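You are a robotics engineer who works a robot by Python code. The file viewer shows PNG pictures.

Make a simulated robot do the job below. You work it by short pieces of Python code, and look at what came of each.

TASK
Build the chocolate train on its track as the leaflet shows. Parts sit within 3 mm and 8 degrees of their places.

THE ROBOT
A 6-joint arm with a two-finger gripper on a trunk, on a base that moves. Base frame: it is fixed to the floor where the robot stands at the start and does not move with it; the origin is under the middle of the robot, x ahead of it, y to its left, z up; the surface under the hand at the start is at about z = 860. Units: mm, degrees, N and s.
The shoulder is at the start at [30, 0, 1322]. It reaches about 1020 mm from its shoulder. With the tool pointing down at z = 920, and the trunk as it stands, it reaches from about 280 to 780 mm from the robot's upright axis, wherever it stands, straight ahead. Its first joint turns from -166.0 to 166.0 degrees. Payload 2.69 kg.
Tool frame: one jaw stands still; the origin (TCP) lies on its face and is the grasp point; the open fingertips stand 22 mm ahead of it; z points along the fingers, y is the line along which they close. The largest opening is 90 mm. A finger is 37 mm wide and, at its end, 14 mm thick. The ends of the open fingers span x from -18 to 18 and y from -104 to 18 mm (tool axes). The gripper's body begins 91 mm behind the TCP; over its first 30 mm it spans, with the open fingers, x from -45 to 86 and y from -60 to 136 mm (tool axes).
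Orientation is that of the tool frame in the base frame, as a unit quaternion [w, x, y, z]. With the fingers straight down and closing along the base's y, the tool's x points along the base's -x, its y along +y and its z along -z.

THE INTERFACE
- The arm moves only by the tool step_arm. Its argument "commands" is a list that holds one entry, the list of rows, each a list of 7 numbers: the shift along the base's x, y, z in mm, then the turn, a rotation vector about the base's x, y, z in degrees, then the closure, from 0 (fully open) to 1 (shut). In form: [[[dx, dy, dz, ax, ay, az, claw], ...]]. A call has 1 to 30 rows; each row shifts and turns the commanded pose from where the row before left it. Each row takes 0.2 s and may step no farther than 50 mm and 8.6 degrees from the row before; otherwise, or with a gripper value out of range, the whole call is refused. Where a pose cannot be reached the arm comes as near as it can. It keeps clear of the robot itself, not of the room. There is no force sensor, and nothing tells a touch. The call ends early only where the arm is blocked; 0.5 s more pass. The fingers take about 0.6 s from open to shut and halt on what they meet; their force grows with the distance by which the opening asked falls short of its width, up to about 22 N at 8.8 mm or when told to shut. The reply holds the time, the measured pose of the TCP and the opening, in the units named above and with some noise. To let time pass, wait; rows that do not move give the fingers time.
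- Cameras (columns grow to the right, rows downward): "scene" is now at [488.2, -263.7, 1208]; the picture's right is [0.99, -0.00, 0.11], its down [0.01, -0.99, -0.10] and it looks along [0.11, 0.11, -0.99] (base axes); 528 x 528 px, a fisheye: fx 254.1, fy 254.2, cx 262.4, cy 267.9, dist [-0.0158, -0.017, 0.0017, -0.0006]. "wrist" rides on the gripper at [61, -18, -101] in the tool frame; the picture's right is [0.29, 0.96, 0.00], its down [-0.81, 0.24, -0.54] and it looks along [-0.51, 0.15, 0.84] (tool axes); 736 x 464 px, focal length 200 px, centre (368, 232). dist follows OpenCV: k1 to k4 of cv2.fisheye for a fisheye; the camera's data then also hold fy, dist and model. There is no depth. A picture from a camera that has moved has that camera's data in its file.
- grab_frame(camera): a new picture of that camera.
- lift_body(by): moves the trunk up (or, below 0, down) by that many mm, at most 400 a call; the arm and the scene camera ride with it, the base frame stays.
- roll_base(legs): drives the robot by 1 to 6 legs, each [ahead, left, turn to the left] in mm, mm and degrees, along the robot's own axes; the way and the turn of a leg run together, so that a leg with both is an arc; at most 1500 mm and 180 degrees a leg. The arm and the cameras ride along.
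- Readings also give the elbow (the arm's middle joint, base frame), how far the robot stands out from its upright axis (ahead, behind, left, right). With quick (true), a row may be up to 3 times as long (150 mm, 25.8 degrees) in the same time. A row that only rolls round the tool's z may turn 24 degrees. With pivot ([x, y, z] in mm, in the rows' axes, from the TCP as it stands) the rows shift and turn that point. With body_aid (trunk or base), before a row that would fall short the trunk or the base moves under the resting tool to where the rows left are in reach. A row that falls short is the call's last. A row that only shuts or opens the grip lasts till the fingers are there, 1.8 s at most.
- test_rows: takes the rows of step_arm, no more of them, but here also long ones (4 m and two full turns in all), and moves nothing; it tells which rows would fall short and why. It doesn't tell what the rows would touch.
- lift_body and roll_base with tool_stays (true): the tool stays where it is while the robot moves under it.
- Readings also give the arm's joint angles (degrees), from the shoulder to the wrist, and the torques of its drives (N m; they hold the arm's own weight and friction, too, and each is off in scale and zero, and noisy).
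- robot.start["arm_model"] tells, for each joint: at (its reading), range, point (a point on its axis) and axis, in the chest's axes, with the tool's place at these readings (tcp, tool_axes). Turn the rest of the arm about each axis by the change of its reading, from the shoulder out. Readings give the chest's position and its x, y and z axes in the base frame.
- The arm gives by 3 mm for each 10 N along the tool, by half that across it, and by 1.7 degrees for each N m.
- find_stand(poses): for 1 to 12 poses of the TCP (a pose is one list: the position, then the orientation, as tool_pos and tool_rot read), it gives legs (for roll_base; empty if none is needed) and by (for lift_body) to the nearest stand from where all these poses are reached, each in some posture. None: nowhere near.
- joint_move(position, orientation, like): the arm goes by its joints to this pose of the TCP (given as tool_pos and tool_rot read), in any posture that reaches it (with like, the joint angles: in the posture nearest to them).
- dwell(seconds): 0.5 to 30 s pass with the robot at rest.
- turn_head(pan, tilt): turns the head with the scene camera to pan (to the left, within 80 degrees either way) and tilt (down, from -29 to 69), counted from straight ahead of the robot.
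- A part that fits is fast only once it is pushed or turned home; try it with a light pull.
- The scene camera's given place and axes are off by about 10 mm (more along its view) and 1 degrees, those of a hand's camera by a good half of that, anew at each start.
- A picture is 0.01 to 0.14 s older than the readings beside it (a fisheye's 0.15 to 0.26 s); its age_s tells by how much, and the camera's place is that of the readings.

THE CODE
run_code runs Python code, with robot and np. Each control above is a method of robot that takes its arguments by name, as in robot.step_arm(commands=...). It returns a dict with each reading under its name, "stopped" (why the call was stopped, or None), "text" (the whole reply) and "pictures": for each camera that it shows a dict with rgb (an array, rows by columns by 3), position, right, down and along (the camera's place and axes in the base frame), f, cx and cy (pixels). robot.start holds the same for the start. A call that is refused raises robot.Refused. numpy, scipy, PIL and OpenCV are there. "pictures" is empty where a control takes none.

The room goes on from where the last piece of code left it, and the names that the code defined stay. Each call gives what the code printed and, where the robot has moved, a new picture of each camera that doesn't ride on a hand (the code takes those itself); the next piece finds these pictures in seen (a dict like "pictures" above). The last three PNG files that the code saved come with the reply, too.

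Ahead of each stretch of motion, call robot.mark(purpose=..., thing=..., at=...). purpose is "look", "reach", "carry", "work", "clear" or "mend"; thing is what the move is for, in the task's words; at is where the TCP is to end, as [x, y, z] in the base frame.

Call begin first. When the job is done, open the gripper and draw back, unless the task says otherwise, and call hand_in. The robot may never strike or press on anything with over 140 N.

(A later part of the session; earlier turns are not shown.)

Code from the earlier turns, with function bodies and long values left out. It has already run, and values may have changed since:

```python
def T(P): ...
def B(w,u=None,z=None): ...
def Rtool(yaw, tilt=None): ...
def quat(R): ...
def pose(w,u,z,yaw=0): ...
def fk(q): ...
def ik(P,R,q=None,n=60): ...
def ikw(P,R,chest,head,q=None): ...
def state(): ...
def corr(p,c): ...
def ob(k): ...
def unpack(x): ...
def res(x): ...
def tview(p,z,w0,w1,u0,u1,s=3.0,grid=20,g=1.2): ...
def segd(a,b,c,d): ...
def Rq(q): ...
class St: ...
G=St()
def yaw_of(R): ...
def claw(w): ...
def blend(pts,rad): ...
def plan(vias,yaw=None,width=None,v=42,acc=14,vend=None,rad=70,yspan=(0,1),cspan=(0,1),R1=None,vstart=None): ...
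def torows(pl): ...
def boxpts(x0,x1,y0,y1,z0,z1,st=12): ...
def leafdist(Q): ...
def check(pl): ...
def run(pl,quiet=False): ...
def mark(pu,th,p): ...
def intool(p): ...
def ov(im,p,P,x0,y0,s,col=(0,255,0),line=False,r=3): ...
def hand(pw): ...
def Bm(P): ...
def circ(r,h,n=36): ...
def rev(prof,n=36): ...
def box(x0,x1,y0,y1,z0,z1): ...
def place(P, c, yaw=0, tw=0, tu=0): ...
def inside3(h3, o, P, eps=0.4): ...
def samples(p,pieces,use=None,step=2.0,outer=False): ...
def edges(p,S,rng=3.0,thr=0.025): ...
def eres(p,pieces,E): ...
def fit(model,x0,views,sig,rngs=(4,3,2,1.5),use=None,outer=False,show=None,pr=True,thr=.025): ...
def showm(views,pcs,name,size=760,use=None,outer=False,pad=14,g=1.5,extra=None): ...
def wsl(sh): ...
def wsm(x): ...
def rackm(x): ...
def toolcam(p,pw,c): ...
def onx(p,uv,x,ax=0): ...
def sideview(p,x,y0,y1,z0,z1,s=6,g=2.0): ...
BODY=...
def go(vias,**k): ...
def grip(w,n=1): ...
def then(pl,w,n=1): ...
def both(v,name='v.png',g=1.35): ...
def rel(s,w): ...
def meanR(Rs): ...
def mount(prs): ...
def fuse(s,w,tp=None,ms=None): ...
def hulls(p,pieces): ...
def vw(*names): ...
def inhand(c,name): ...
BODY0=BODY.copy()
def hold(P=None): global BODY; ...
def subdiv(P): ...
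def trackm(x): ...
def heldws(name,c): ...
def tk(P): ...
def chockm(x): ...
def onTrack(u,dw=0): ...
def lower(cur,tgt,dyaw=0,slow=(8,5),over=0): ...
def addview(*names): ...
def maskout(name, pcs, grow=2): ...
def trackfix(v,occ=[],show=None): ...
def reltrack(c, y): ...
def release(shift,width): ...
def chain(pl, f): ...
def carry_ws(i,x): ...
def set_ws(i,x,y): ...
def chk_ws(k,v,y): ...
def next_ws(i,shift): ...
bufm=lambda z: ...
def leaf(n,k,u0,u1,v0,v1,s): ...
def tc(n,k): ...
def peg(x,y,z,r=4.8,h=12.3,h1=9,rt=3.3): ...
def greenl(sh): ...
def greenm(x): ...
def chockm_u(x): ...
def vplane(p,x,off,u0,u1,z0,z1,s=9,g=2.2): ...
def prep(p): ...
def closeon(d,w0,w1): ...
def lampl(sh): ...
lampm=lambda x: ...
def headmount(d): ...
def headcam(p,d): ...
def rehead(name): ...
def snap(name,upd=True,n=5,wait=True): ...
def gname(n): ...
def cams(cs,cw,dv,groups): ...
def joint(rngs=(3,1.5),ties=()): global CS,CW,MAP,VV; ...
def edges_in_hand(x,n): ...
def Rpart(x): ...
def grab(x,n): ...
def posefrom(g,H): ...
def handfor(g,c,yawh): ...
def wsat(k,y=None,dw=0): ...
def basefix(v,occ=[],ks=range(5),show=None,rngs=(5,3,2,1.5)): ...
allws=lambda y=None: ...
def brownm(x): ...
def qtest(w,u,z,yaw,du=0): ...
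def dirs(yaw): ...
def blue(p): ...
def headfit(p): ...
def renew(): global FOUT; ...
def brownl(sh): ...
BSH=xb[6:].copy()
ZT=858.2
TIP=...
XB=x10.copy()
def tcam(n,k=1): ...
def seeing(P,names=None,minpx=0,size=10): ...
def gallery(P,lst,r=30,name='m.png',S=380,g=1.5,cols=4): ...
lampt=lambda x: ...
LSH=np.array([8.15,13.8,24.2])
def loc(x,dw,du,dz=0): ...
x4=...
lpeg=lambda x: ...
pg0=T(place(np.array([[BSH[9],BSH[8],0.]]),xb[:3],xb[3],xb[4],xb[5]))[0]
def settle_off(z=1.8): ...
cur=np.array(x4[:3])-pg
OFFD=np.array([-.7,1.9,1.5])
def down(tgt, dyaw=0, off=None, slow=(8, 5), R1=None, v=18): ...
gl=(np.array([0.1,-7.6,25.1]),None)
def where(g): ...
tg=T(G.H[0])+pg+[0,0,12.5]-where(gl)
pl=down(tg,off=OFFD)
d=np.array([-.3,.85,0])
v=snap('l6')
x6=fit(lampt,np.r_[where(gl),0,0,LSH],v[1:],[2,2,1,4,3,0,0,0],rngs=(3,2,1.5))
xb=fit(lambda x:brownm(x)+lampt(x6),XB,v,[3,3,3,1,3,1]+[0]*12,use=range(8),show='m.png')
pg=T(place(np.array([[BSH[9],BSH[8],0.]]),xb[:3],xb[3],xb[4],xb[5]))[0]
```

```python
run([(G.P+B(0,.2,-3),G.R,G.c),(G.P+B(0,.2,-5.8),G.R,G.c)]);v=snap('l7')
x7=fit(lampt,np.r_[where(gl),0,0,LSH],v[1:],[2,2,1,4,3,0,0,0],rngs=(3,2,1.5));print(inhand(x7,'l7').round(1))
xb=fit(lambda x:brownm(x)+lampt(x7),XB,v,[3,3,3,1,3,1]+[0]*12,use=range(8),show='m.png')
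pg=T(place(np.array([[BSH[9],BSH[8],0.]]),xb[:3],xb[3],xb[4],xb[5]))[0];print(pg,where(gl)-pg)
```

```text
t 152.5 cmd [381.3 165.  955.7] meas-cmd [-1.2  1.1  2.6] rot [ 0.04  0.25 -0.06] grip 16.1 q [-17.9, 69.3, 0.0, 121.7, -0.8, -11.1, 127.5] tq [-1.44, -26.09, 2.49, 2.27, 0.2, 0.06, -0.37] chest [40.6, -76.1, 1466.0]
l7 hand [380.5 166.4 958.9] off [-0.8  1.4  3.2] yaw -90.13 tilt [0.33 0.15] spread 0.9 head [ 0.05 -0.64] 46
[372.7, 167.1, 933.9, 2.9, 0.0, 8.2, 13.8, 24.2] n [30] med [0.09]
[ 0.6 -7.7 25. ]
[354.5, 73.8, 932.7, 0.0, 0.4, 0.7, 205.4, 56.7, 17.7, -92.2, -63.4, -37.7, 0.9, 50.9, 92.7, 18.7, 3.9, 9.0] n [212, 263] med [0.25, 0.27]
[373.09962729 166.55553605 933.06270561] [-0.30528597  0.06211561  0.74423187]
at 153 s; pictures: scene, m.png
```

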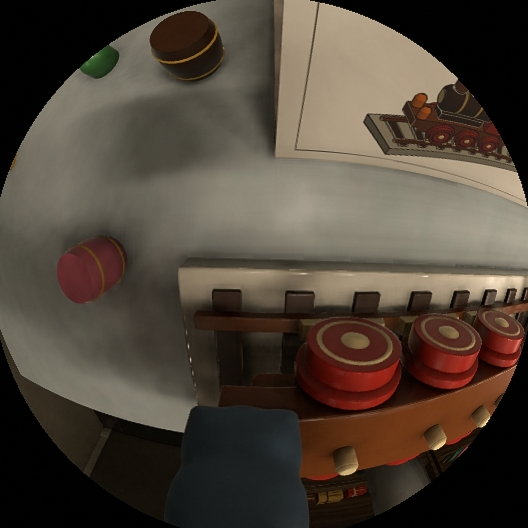

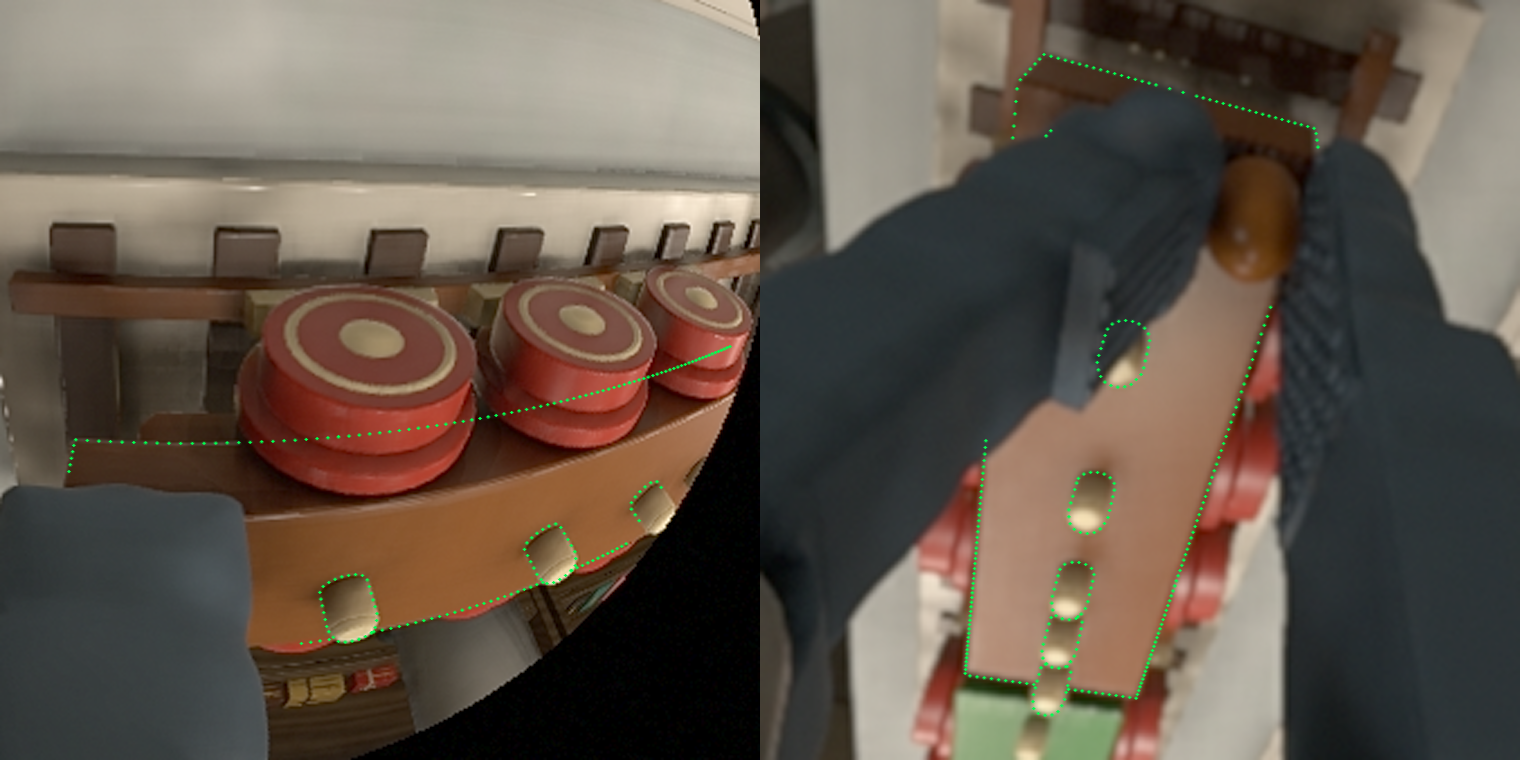

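```python
for names in (['n1'],['n2'],['k1','k2'],['k6','k4']):
    vv=[vw(n)[k] for d,n,k in seeing((442,-347,870),names)]
    xr=fit(lampm,[442,-347,ZT,*LSH],vv,[5,5,.7,0,0,0],rngs=(5,3,2,1.5))
xr=fit(lampm,[442,-347,ZT,*LSH],vw('n1','n2'),[5,5,.7,.5,1,1],rngs=(5,3,2,1.5),show='m.png')
gallery((399,-277,870),seeing((399,-277,870))[:12],r=35,name='m2.png')
```

```text
[446.5, -348.9, 858.3, 8.2, 13.8, 24.2] n [41, 18] med [0.19, 0.48]
[445.0, -349.4, 857.3, 8.2, 13.8, 24.2] n [42, 27] med [0.22, 0.65]
[446.0, -348.4, 857.3, 8.2, 13.8, 24.2] n [31, 30, 30] med [0.3, 0.23, 0.43]
[445.5, -348.4, 857.7, 8.2, 13.8, 24.2] n [32, 27, 30] med [0.27, 0.22, 0.48]
[446.0, -349.2, 857.5, 8.6, 12.8, 18.0] n [42, 18, 43, 28] med [0.19, 0.36, 0.76, 0.33]
at 153 s; pictures: m.png, m2.png
```

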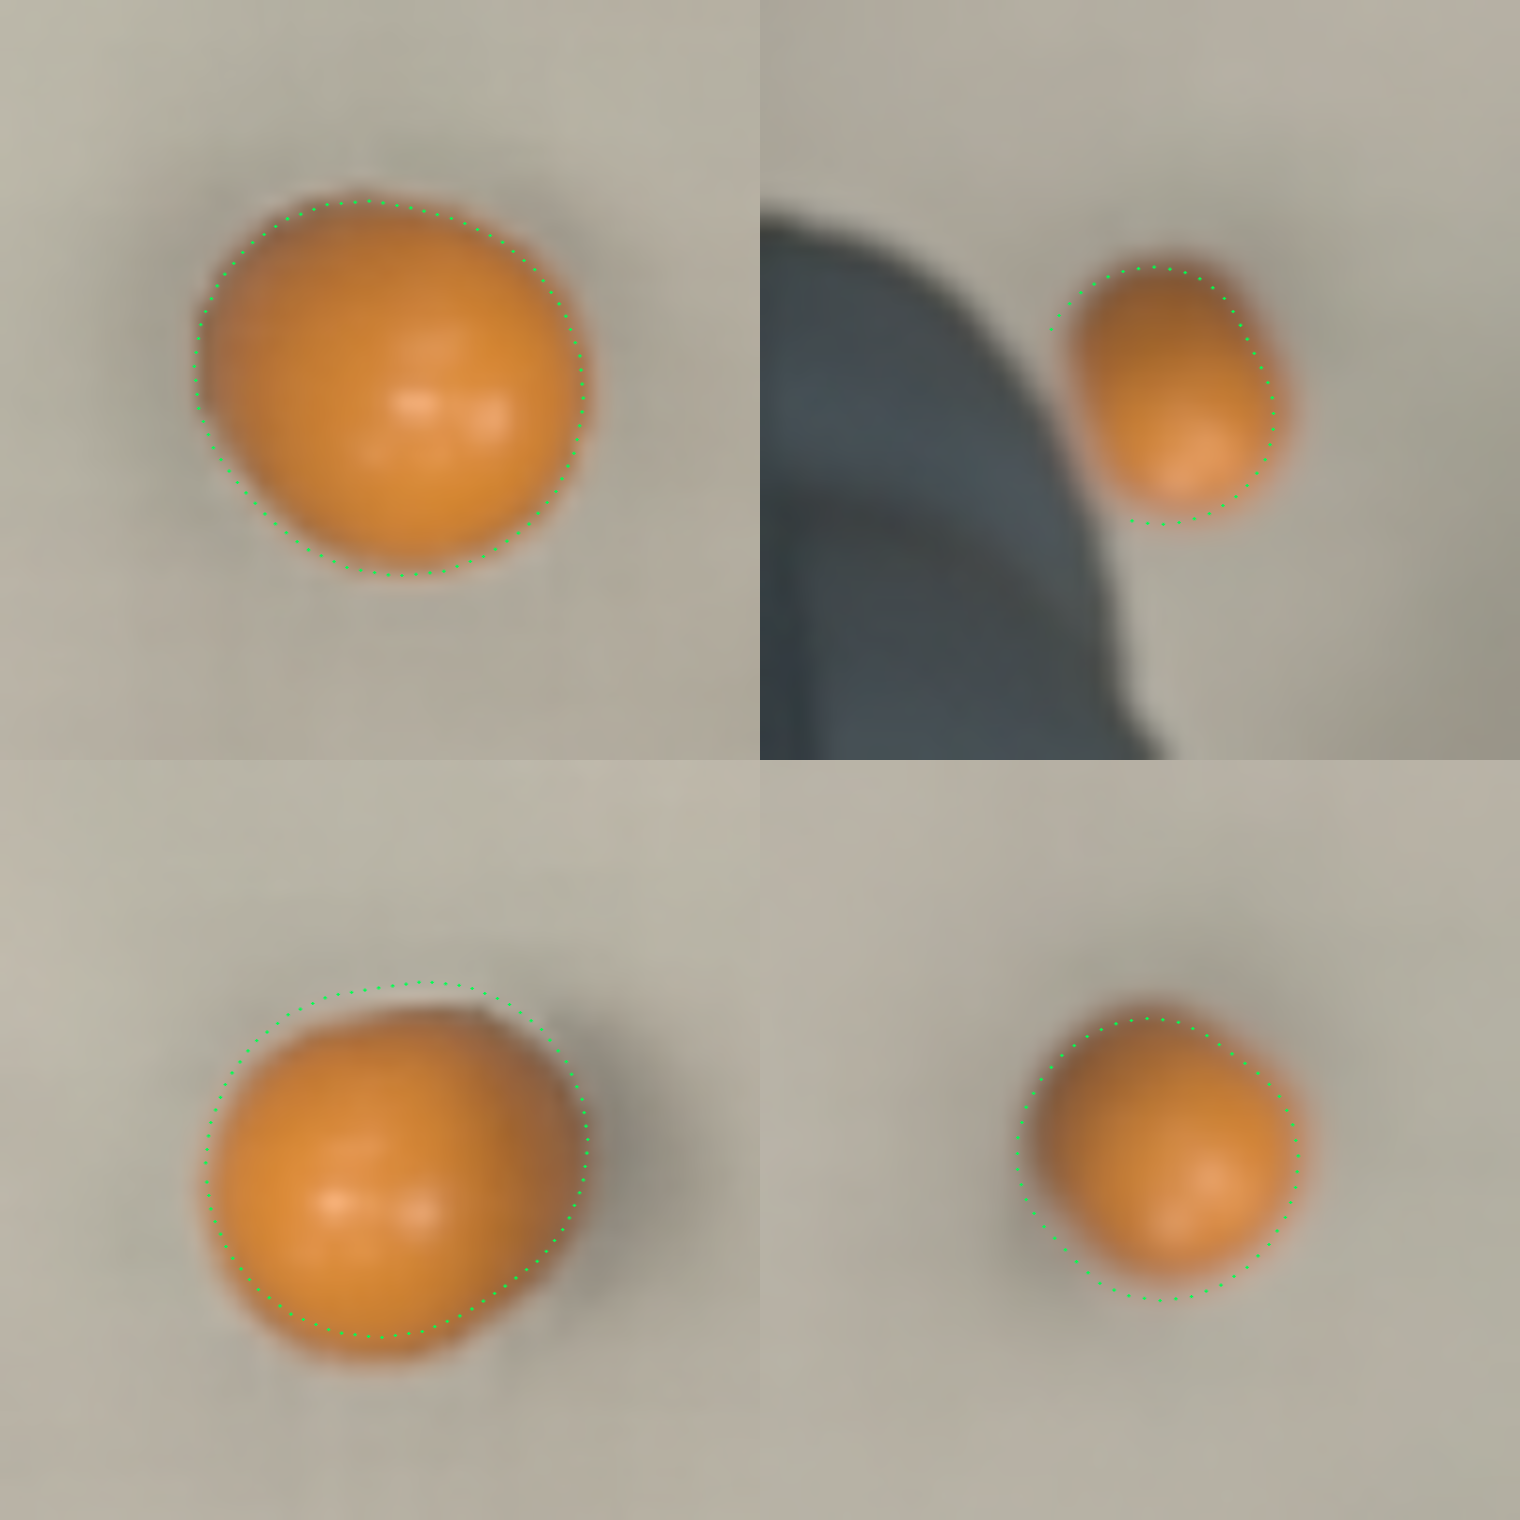

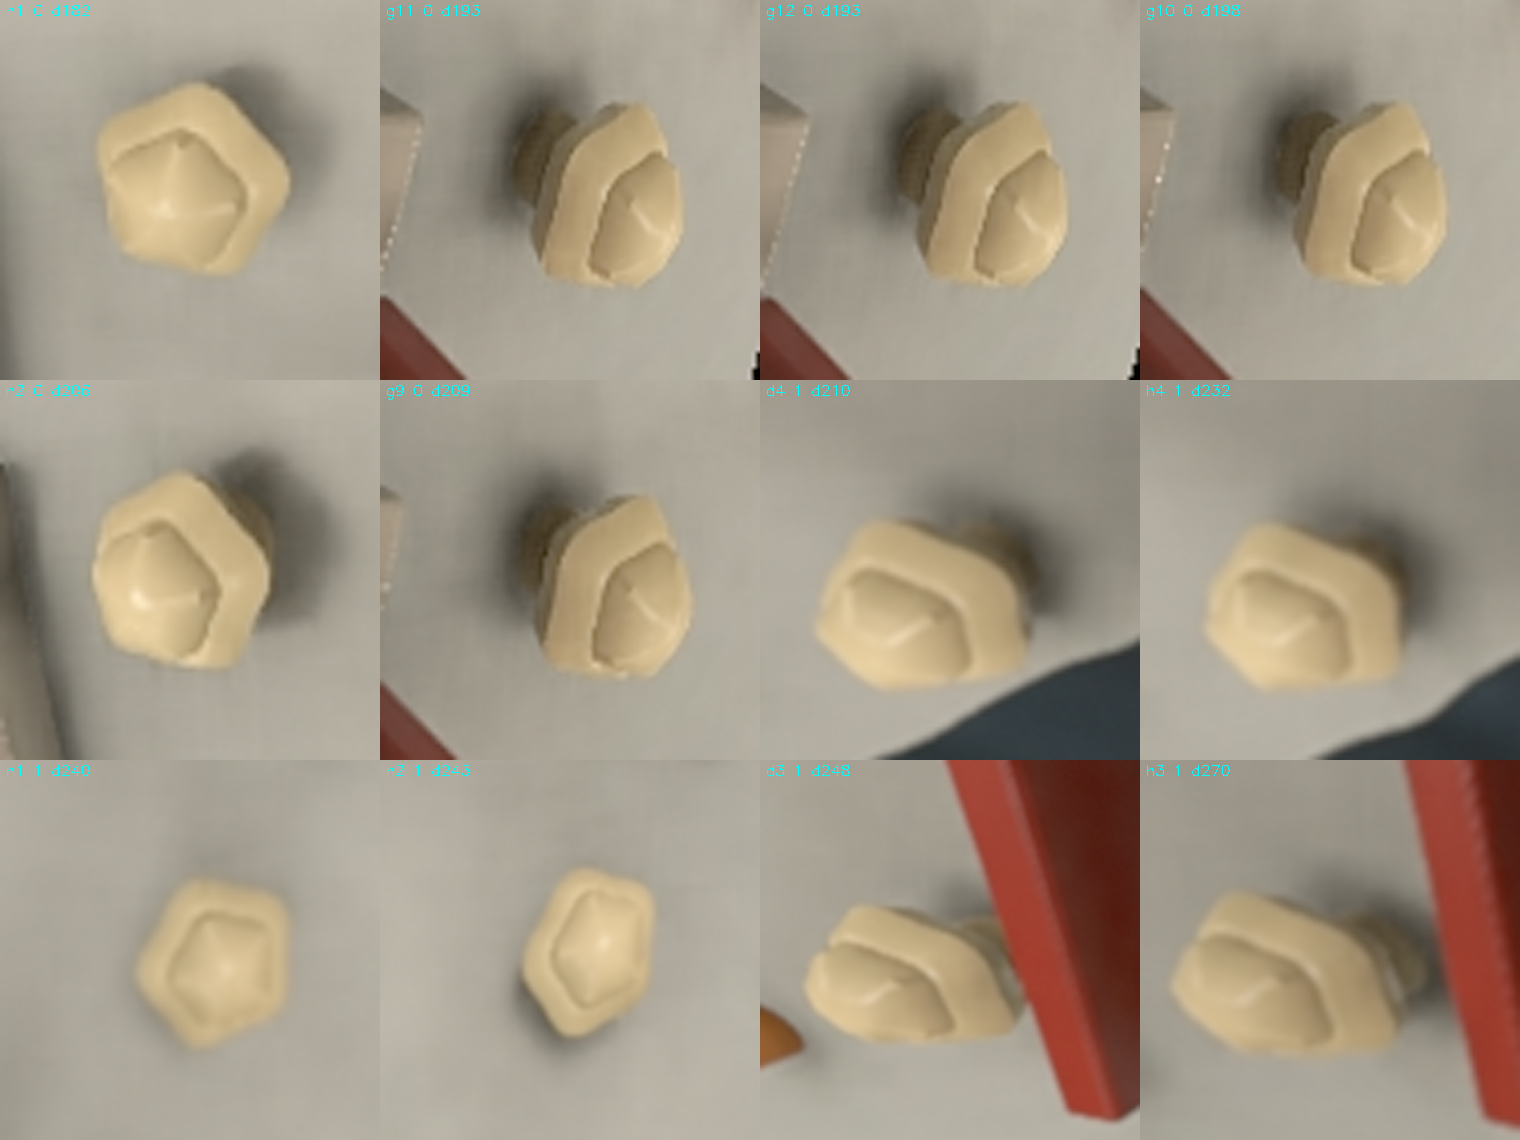

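```python
def seq(*parts):
    # plan parts one after another without moving; each part is a function returning rows
    s=(G.P,G.R,G.c);out=[]
    for f in parts:
        pl=f();out.append(pl);G.P,G.R,G.c=pl[-1]
    G.P,G.R,G.c=s;return out
xr=np.r_[445.7,-348.8,857.7,LSH];tg=np.array([xr[0]+8.2+4.5,xr[1],xr[2]+TIP+3.5])
G.off=B(*OFFD)
a,b=seq(lambda:[(G.P,G.R,claw(21)),(G.P+B(1.2,0,0),G.R,claw(21))],
        lambda:go([(382.5,166,1000),(388,-215,1000),(tg[0],tg[1],965),tg],yaw=-90,width=30,rad=32,cspan=(.15,.6),vstart=(22,11),vend=(22,8)))
if check(a+b):
    mark('clear','left orange lamp',(382.5,166,1000));run(a,quiet=True)
    mark('reach','right orange lamp',tg);run(b);v=snap('l8')
    x8=fit(lampm,xr,v[1:],[3,3,.5,0,0,0],show='m.png');print(inhand(x8,'l8').round(1));both(v)
```

```text
rows 23 hand-leaflet 7 arm axis-leaflet 167 ikerr 0.0 q end [58. 81. 94. -1.  5. 52.] | every row is in reach
at 153 s; pictures: scene
```

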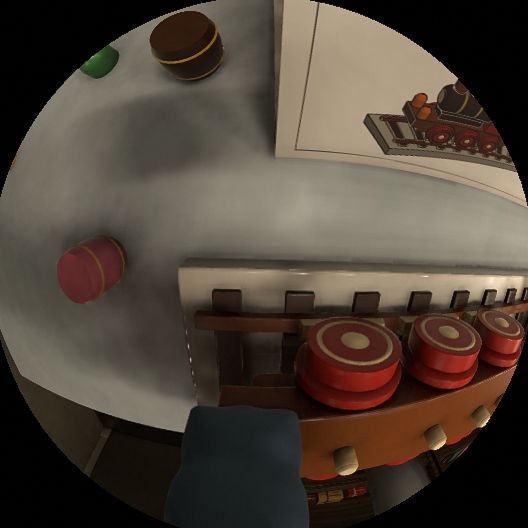

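```python
print(BODY0.min(0),BODY0.max(0),len(BODY0))
print([round(leafdist(BODY@R.T+p).min()) for p,R,c in b])
YR=-120
def gripat(c,yaw,yoff,z,x=0):
    # hand position that puts point c (w,u) at tool (x,-yoff)
    R=Rtool(yaw);p=T(B(c[0],c[1],z)-R@np.array([x,-yoff,0]));return p
tg=gripat(xr,YR,8.2+4.5,xr[2]+TIP+3.5);print(tg)
a,b=seq(lambda:[(G.P,G.R,claw(21)),(G.P+B(1.2,0,0),G.R,claw(21))],
        lambda:go([(382.5,166,1000),(385,-255,1000),(tg[0],tg[1],965),tg],yaw=YR,yspan=(.35,.8),width=30,rad=32,cspan=(.15,.6),vstart=(22,11),vend=(22,8)))
print(check(a+b),[round(leafdist(BODY@R.T+p).min()) for p,R,c in b])
print([T(p).round().tolist() for p,R,c in b])
```

```text
[ -50.  -70. -260.] [ 86. 140.  22.] 2643
[36, 41, 48, 52, 52, 51, 51, 50, 50, 49, 49, 47, 34, 13, 7, 39, 35, 26, 22, 18, 15]
[ 456.69852263 -355.15        885.91723412]
rows 24 hand-leaflet 32 arm axis-leaflet 171 ikerr 0.0 q end [59. 81. 93. -1.  6. 81.] | every row is in reach
True [36, 41, 47, 53, 52, 52, 52, 52, 51, 49, 46, 45, 45, 46, 64, 53, 52, 45, 41, 39, 37, 35]
[[383.0, 165.0, 963.0], [383.0, 164.0, 974.0], [383.0, 159.0, 987.0], [383.0, 136.0, 998.0], [384.0, 98.0, 998.0], [384.0, 57.0, 998.0], [384.0, 17.0, 998.0], [384.0, -24.0, 998.0], [385.0, -65.0, 998.0], [385.0, -105.0, 998.0], [385.0, -146.0, 998.0], [385.0, -186.0, 998.0], [386.0, -227.0, 998.0], [394.0, -266.0, 994.0], [415.0, -298.0, 984.0], [438.0, -330.0, 973.0], [456.0, -354.0, 950.0], [457.0, -357.0, 922.0], [457.0, -357.0, 906.0], [457.0, -357.0, 898.0], [457.0, -357.0, 891.0], [457.0, -357.0, 884.0]]
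at 153 s; pictures: scene
```

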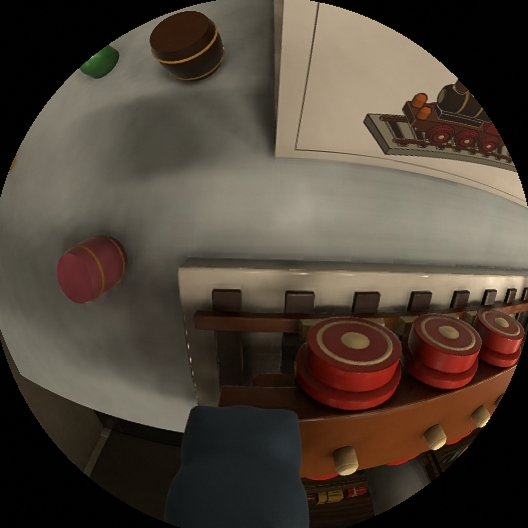

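```python
mark('clear','left orange lamp',(382.5,166,1000));run(a,quiet=True)
mark('reach','right orange lamp',tg);run(b);v=snap('l8')
x8=fit(lampm,xr,v[1:],[3,3,.5,0,0,0],show='m.png');print(inhand(x8,'l8').round(1));both(v)
```

```text
t 159.5 cmd [ 457.4 -357.1  884.4] meas-cmd [-2.9  0.6  1.3] rot [ 0.25  0.06 -0.5 ] grip 30.1 q [58.4, 80.3, 0.0, 95.5, 1.3, 4.3, 79.5] tq [-1.85, -30.35, 2.42, -0.42, 0.2, 0.11, -0.49] chest [40.4, -81.8, 1466.4]
l8 hand [ 455.7 -355.6  886.3] off [-1.7  1.4  1.9] yaw -120.51 tilt [0.51 0.02] spread 1.5 head [-0.11 -0.83] 50
[444.5, -349.1, 856.4, 8.2, 13.8, 24.2] n [47] med [0.08]
[ -0.3 -12.9  30. ]
at 160 s; pictures: scene, m.png, v.png
```

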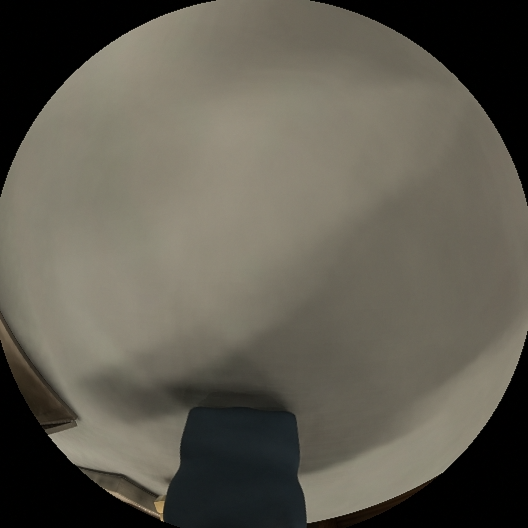

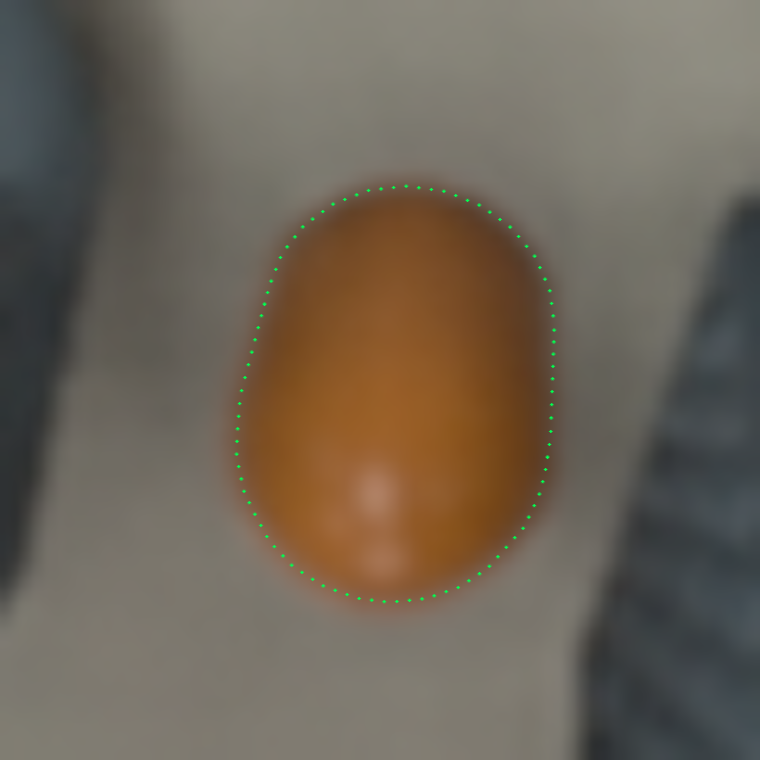

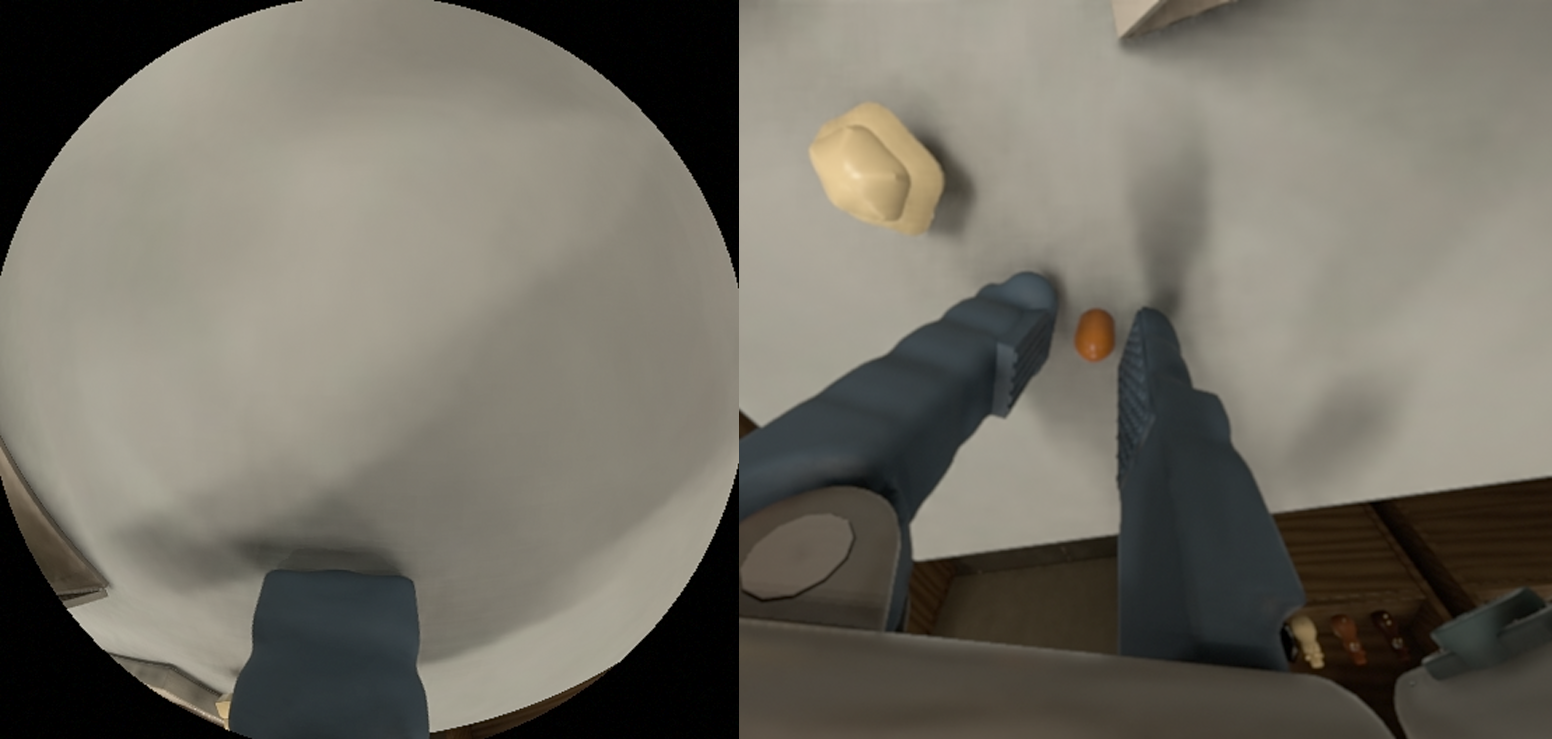

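```python
def toolshift(x,y,z): return G.H[1]@np.array([x,y,z],float)
closeon(toolshift(0,-4.5,3.3),24,11)
v=snap('l9')
x9=fit(lampt,np.r_[x8[:2],857,0,0,LSH],v[1:],[3,3,1,5,3,0,0,0],show='m.png');print(inhand(x9,'l9').round(1))
```

```text
t 161.2 cmd [ 453.5 -354.7  881.1] meas-cmd [-0.3  1.9  2.2] rot [ 0.28  0.38 -0.5 ] grip 15.6 q [58.5, 80.6, 0.0, 95.7, 0.9, 3.9, 79.8] tq [-1.59, -29.7, 2.27, -0.85, 0.26, 0.16, -0.43] chest [40.4, -81.8, 1466.4]
l9 hand [ 452.9 -352.7  883.9] off [-0.6  2.   2.8] yaw -120.57 tilt [0.65 0.17] spread 0.6 head [-0.11 -0.83] 49
[445.9, -349.4, 856.4, 1.8, 0.6, 8.2, 13.8, 24.2] n [36] med [0.08]
[-1.  -7.5 27.6]
at 162 s; pictures: scene, m.png
```

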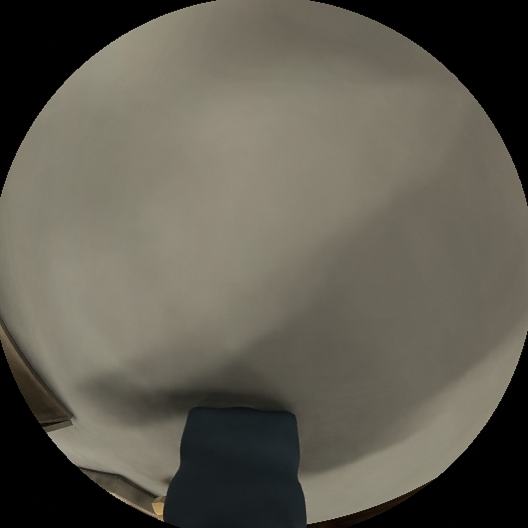

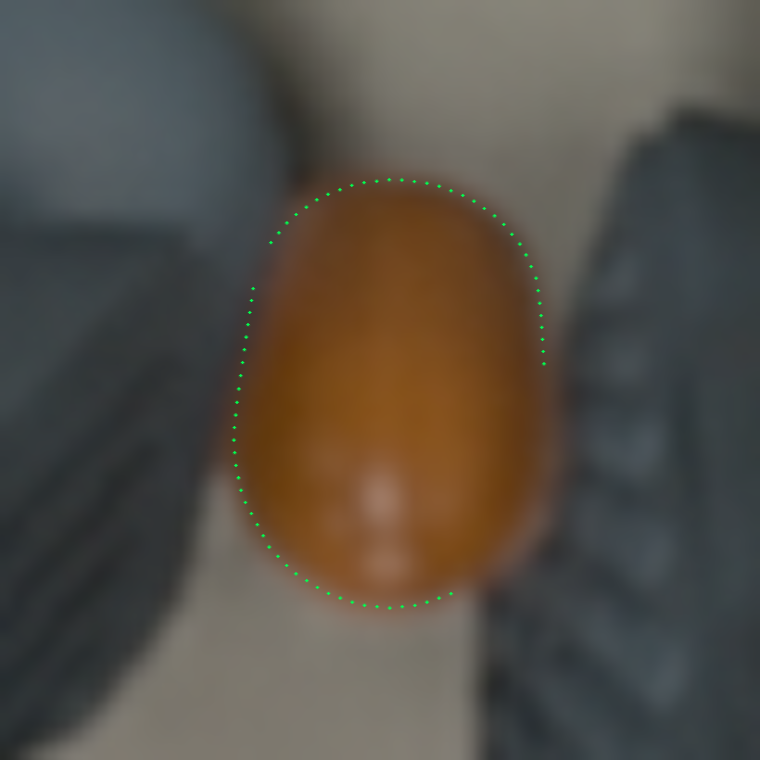

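```python
gl=(np.array([-.7,-7.6,27.0]),None)
XB2=XB.copy();XB2[:4]=[354.8,73.4,932.7,0]
pg=loc(XB2,-BSH[9],BSH[8]);h=handfor(gl,pg+[0,0,32],-90);print(pg,h)
G.off=B(-.3,1,2.8)
pl=go([(452.9,-352.7,965),(385,-255,1002),(378,-20,1002),(h[0]+2,h[1]-12,1002),h],yaw=-90,yspan=(.25,.6),rad=32,vstart=(8,8))
if check(pl):
    mark('carry','right orange lamp',h-[0,0,32]);run(pl);v=snap('l10')
    x4=fit(lampt,np.r_[where(gl),0,0,LSH],v[1:],[2,2,.7,4,3,0,0,0],rngs=(3,2,1.5),show='m2.png');print(inhand(x4,'l10').round(1))
    l1=lambda xb:lampm(np.r_[loc(xb,BSH[9],BSH[8]),LSH])
    xb=fit(lambda x:brownm(x)+lampt(x4)+l1(x),XB2,v,[3,3,3,1,.4,.4]+[0]*12,use=[0,1,2,3,4,5,7,9],show='m.png');both(v)
    pg0=T(place(np.array([[-BSH[9],BSH[8],0.]]),xb[:3],xb[3],xb[4],xb[5]))[0];print(pg0)
    for p in v: fit(lpeg,pg0,[p],[2,2,0],rngs=(2,1.5,1.5))
    fit(lampm,np.r_[loc(xb,BSH[9],BSH[8]),LSH],v[:1],[2,2,2,0,0,0]);print(loc(xb,BSH[9],BSH[8]))
```

```text
[336.1239846  166.13064835 932.7       ] [343.7239846  166.83064835 991.7       ]
rows 19 hand-leaflet 36 arm axis-leaflet 174 ikerr 0.2 q end [-22.  65. 128.  -1. -14. 131.] | every row is in reach
t 166.6 cmd [344.  165.8 988.9] meas-cmd [0.5 0.5 0.8] rot [ 0.27  0.37 -0.12] grip 15.6 q [-21.5, 64.9, 0.0, 128.9, -1.8, -13.9, 132.1] tq [-2.13, -24.43, 2.32, 2.91, 0.39, 0.2, -0.51] chest [41.2, -77.0, 1465.0]
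l10 hand [344.3 167.  990.5] off [0.2 1.2 1.6] yaw -90.11 tilt [0.48 0.32] spread 0.7 head [ 0.06 -0.65] 40
[336.7, 166.4, 963.4, 1.0, 0.8, 8.2, 13.8, 24.2] n [37] med [0.11]
[-0.8 -7.4 27.2]
[354.6, 73.2, 932.8, 0.1, -0.1, -0.0, 205.4, 56.7, 17.7, -92.2, -63.4, -37.7, 0.9, 50.9, 92.7, 18.7, 3.9, 9.0] n [573, 231] med [0.21, 0.35]
[335.6760028  165.84662629 932.58810645]
[335.6, 165.6, 932.6] n [30] med [0.16]
[334.5, 167.2, 932.6] n [12] med [0.21]
[374.4, 165.6, 935.0, 8.2, 13.8, 24.2] n [90] med [0.17]
[373.02788628 165.93730398 932.77168247]
at 167 s; pictures: scene, m2.png, m.png, v.png
```

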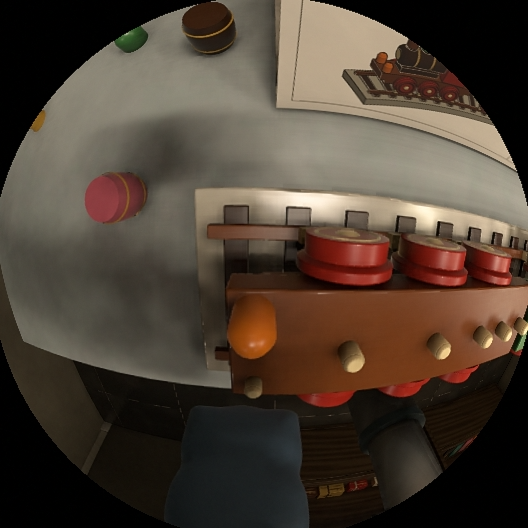

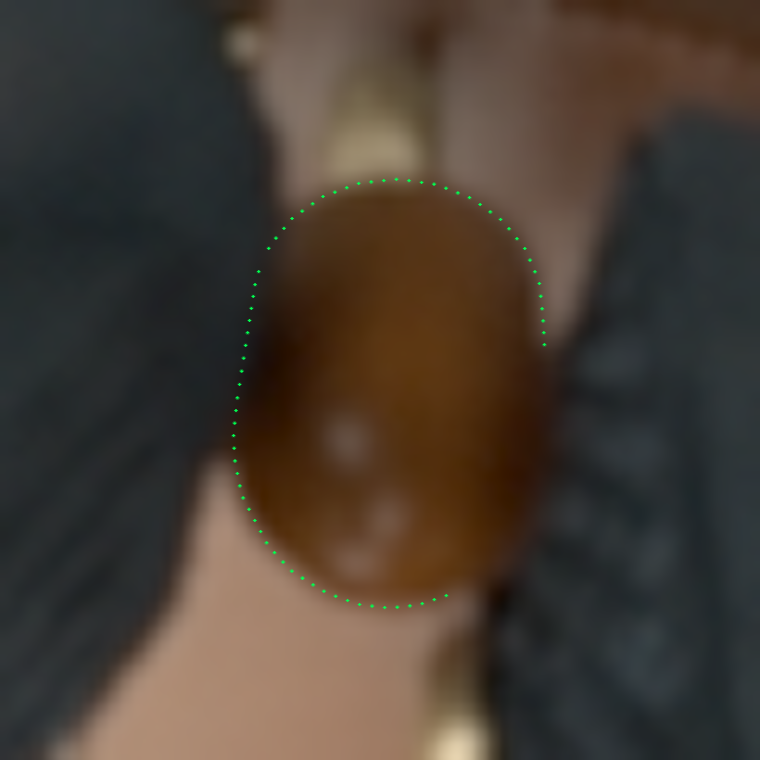

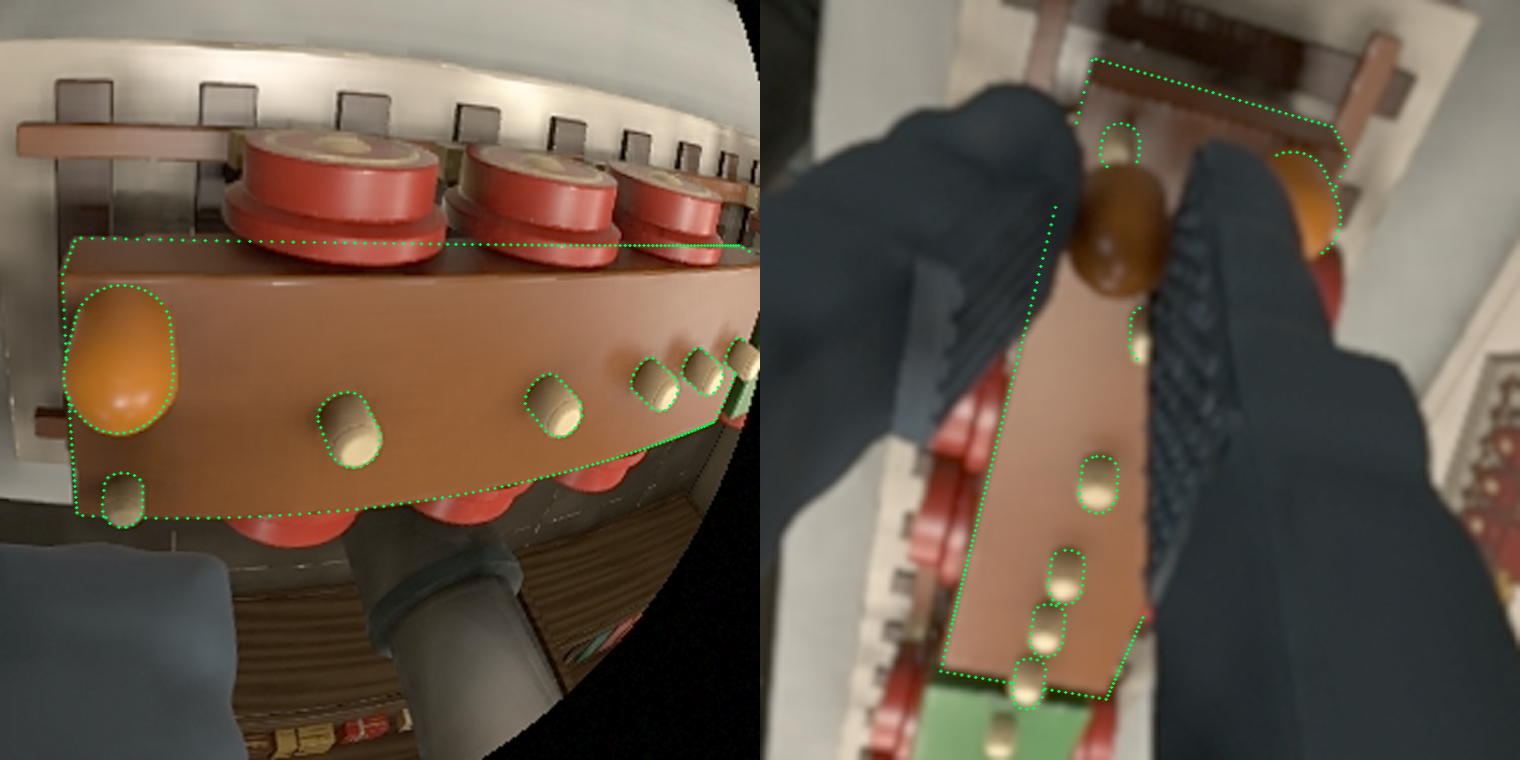

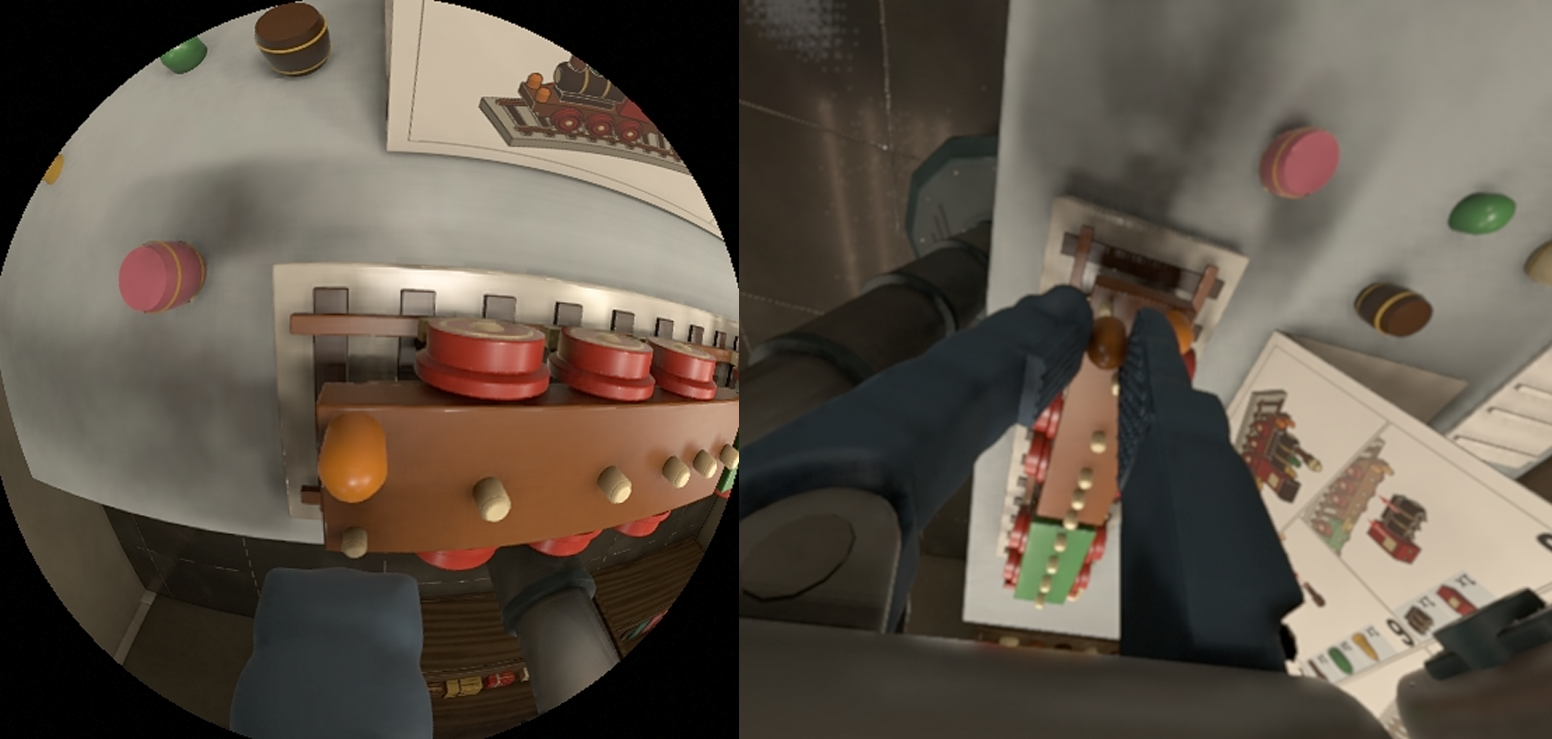

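```python
def lampchk(n,side=-1):
    v=snap(n)
    x=fit(lampt,np.r_[where(gl),0,0,LSH],v[1:],[2,2,.7,4,3,0,0,0],rngs=(3,2,1.5));print(inhand(x,n).round(1))
    xb=fit(lambda y:brownm(y)+lampt(x)+l1(y),XB2,v,[3,3,3,1,2,.4]+[0]*12,use=[0,1,2,3,4,5,7,9],show='m.png')
    pg=T(place(np.array([[side*BSH[9],BSH[8],0.]]),xb[:3],xb[3],xb[4],xb[5]))[0];print(pg,where(gl)-pg);return where(gl)-pg
gl=(np.array([-.75,-7.5,27.1]),None);pg=np.array([335.4,165.9,932.6])
tg=T(G.H[0])+pg+[0,0,11.5]-where(gl)
pl=down(tg,off=[-.1,1.3,2.2])
run(pl);e=lampchk('l11')
```

```text
t 168.1 cmd [343.2 165.1 969. ] meas-cmd [-1.4  1.4  0.4] rot [ 0.11  0.35 -0.22] grip 15.6 q [-21.7, 68.1, 0.0, 127.0, -1.5, -15.1, 132.0] tq [-1.78, -25.43, 2.55, 3.2, 0.2, 0.1, -0.42] chest [41.2, -76.8, 1465.0]
l11 hand [342.9 167.5 970.8] off [-0.2  2.4  1.8] yaw -90.14 tilt [0.47 0.33] spread 1.6 head [ 0.04 -0.64] 37
[335.8, 167.8, 943.7, 3.7, -1.2, 8.2, 13.8, 24.2] n [31] med [0.06]
[ 0.  -7.  27.1]
[354.3, 73.7, 932.7, -0.1, 0.1, -0.1, 205.4, 56.7, 17.7, -92.2, -63.4, -37.7, 0.9, 50.9, 92.7, 18.7, 3.9, 9.0] n [478, 239] med [0.29, 0.25]
[335.81226752 166.5163616  932.79641442] [-0.54193974  0.47841861 10.90993445]
at 169 s; pictures: scene, m.png
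```

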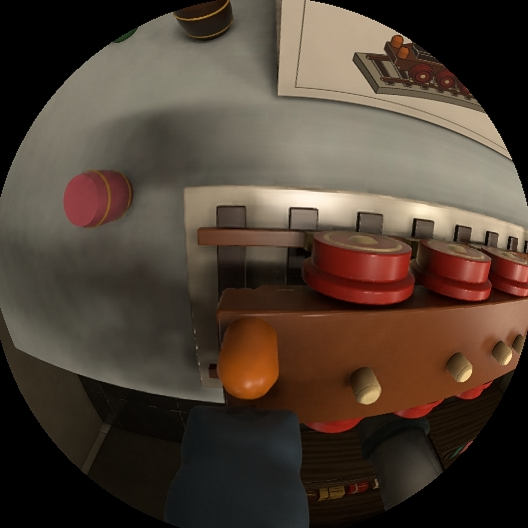

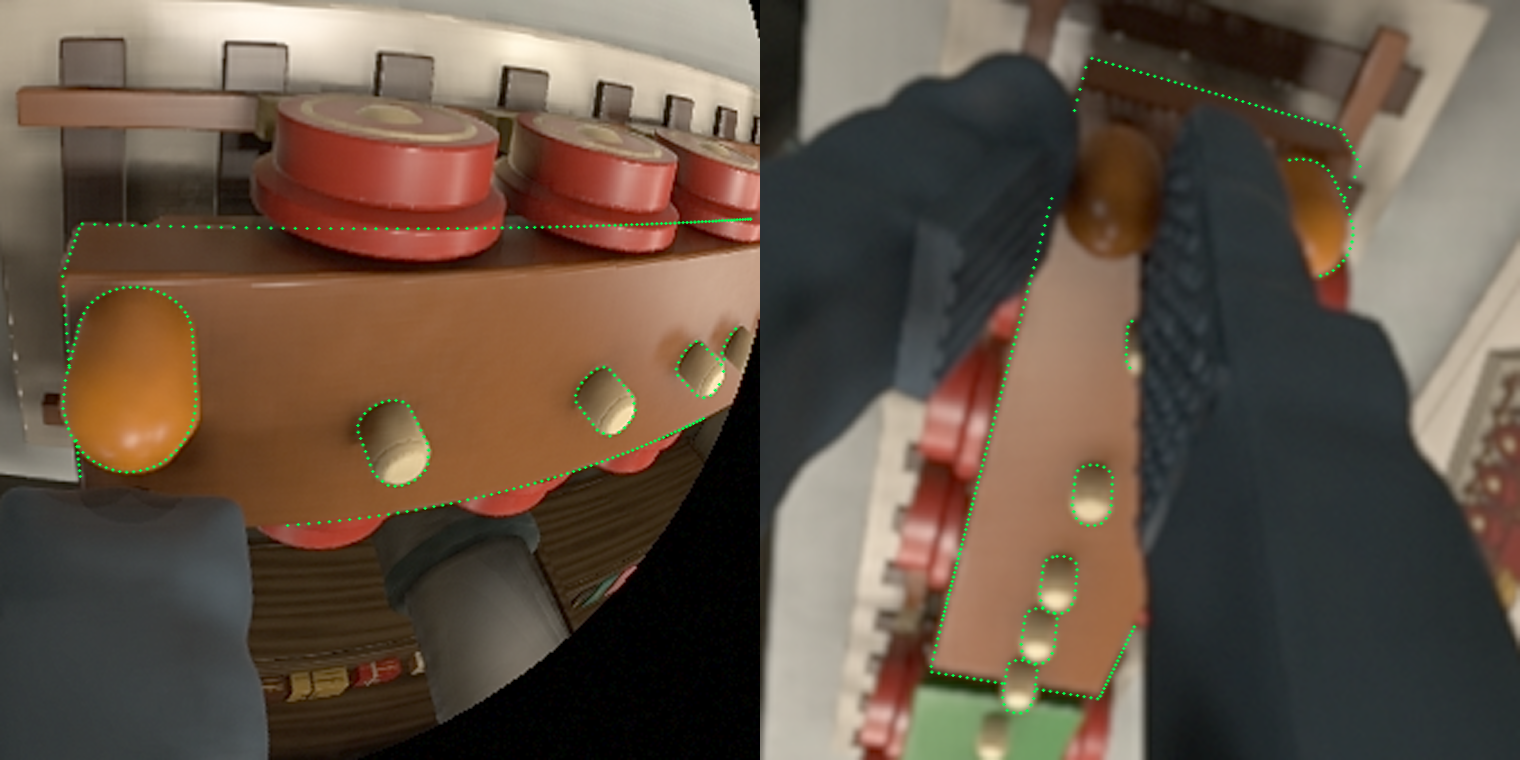

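```python
d=np.array([.2,-.7,0])
run([(G.P+B(*(d+[0,0,-1.2])),G.R,G.c),(G.P+B(*(d+[0,0,-3.2])),G.R,G.c),(G.P+B(*(d+[0,0,-5.6])),G.R,G.c)]);e=lampchk('l12')
if e[2]<7.0 and np.hypot(*e[:2])<1.3:
    run([(G.P+B(0,0,-(e[2]-.5)/2),G.R,G.c),(G.P+B(0,0,-(e[2]-.5)),G.R,G.c)]);e=lampchk('l13')
```

```text
t 169.6 cmd [343.4 164.4 963.4] meas-cmd [-1.5  0.8  0.7] rot [ 0.2   0.28 -0.12] grip 15.6 q [-21.5, 68.9, 0.0, 126.6, -1.5, -15.6, 131.8] tq [-1.18, -24.75, 2.26, 3.38, 0.19, 0.11, -0.41] chest [41.1, -76.8, 1465.0]
l12 hand [342.3 165.4 965.2] off [-1.1  1.   1.8] yaw -90.11 tilt [0.47 0.37] spread 1.1 head [ 0.06 -0.64] 27
[334.8, 165.8, 938.2, 4.0, -0.2, 8.2, 13.8, 24.2] n [32] med [0.06]
[ 0.2 -7.3 27.1]
[353.7, 73.1, 932.5, -0.2, 0.2, -0.0, 205.4, 56.7, 17.7, -92.2, -63.4, -37.7, 0.9, 50.9, 92.7, 18.7, 3.9, 9.0] n [435, 247] med [0.22, 0.27]
[335.29496127 165.83966284 932.81903175] [-0.66781313 -0.96253965  5.33713753]
t 170.8 cmd [343.4 164.4 958.5] meas-cmd [-1.3  1.   1.3] rot [ 0.2   0.28 -0.12] grip 15.6 q [-21.7, 69.7, 0.0, 126.1, -1.3, -15.8, 131.8] tq [-2.35, -24.96, 2.43, 3.48, 0.19, 0.03, -0.44] chest [41.3, -77.0, 1465.0]
l13 hand [342.3 166.  960.8] off [-1.1  1.6  2.2] yaw -90.13 tilt [0.47 0.34] spread 0.6 head [ 0.03 -0.64] 23
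[334.8, 166.4, 933.7, 4.4, -0.0, 8.2, 13.8, 24.2] n [33] med [0.09]
[ 0.2 -7.3 27.1]
[354.3, 74.0, 933.1, -0.2, 0.3, 0.1, 205.4, 56.7, 17.7, -92.2, -63.4, -37.7, 0.9, 50.9, 92.7, 18.7, 3.9, 9.0] n [352, 243] med [0.21, 0.3]
[335.99926912 166.76313135 933.61070096] [-1.40053335 -1.26144554  0.10259484]
at 171 s; pictures: scene, m.png
```

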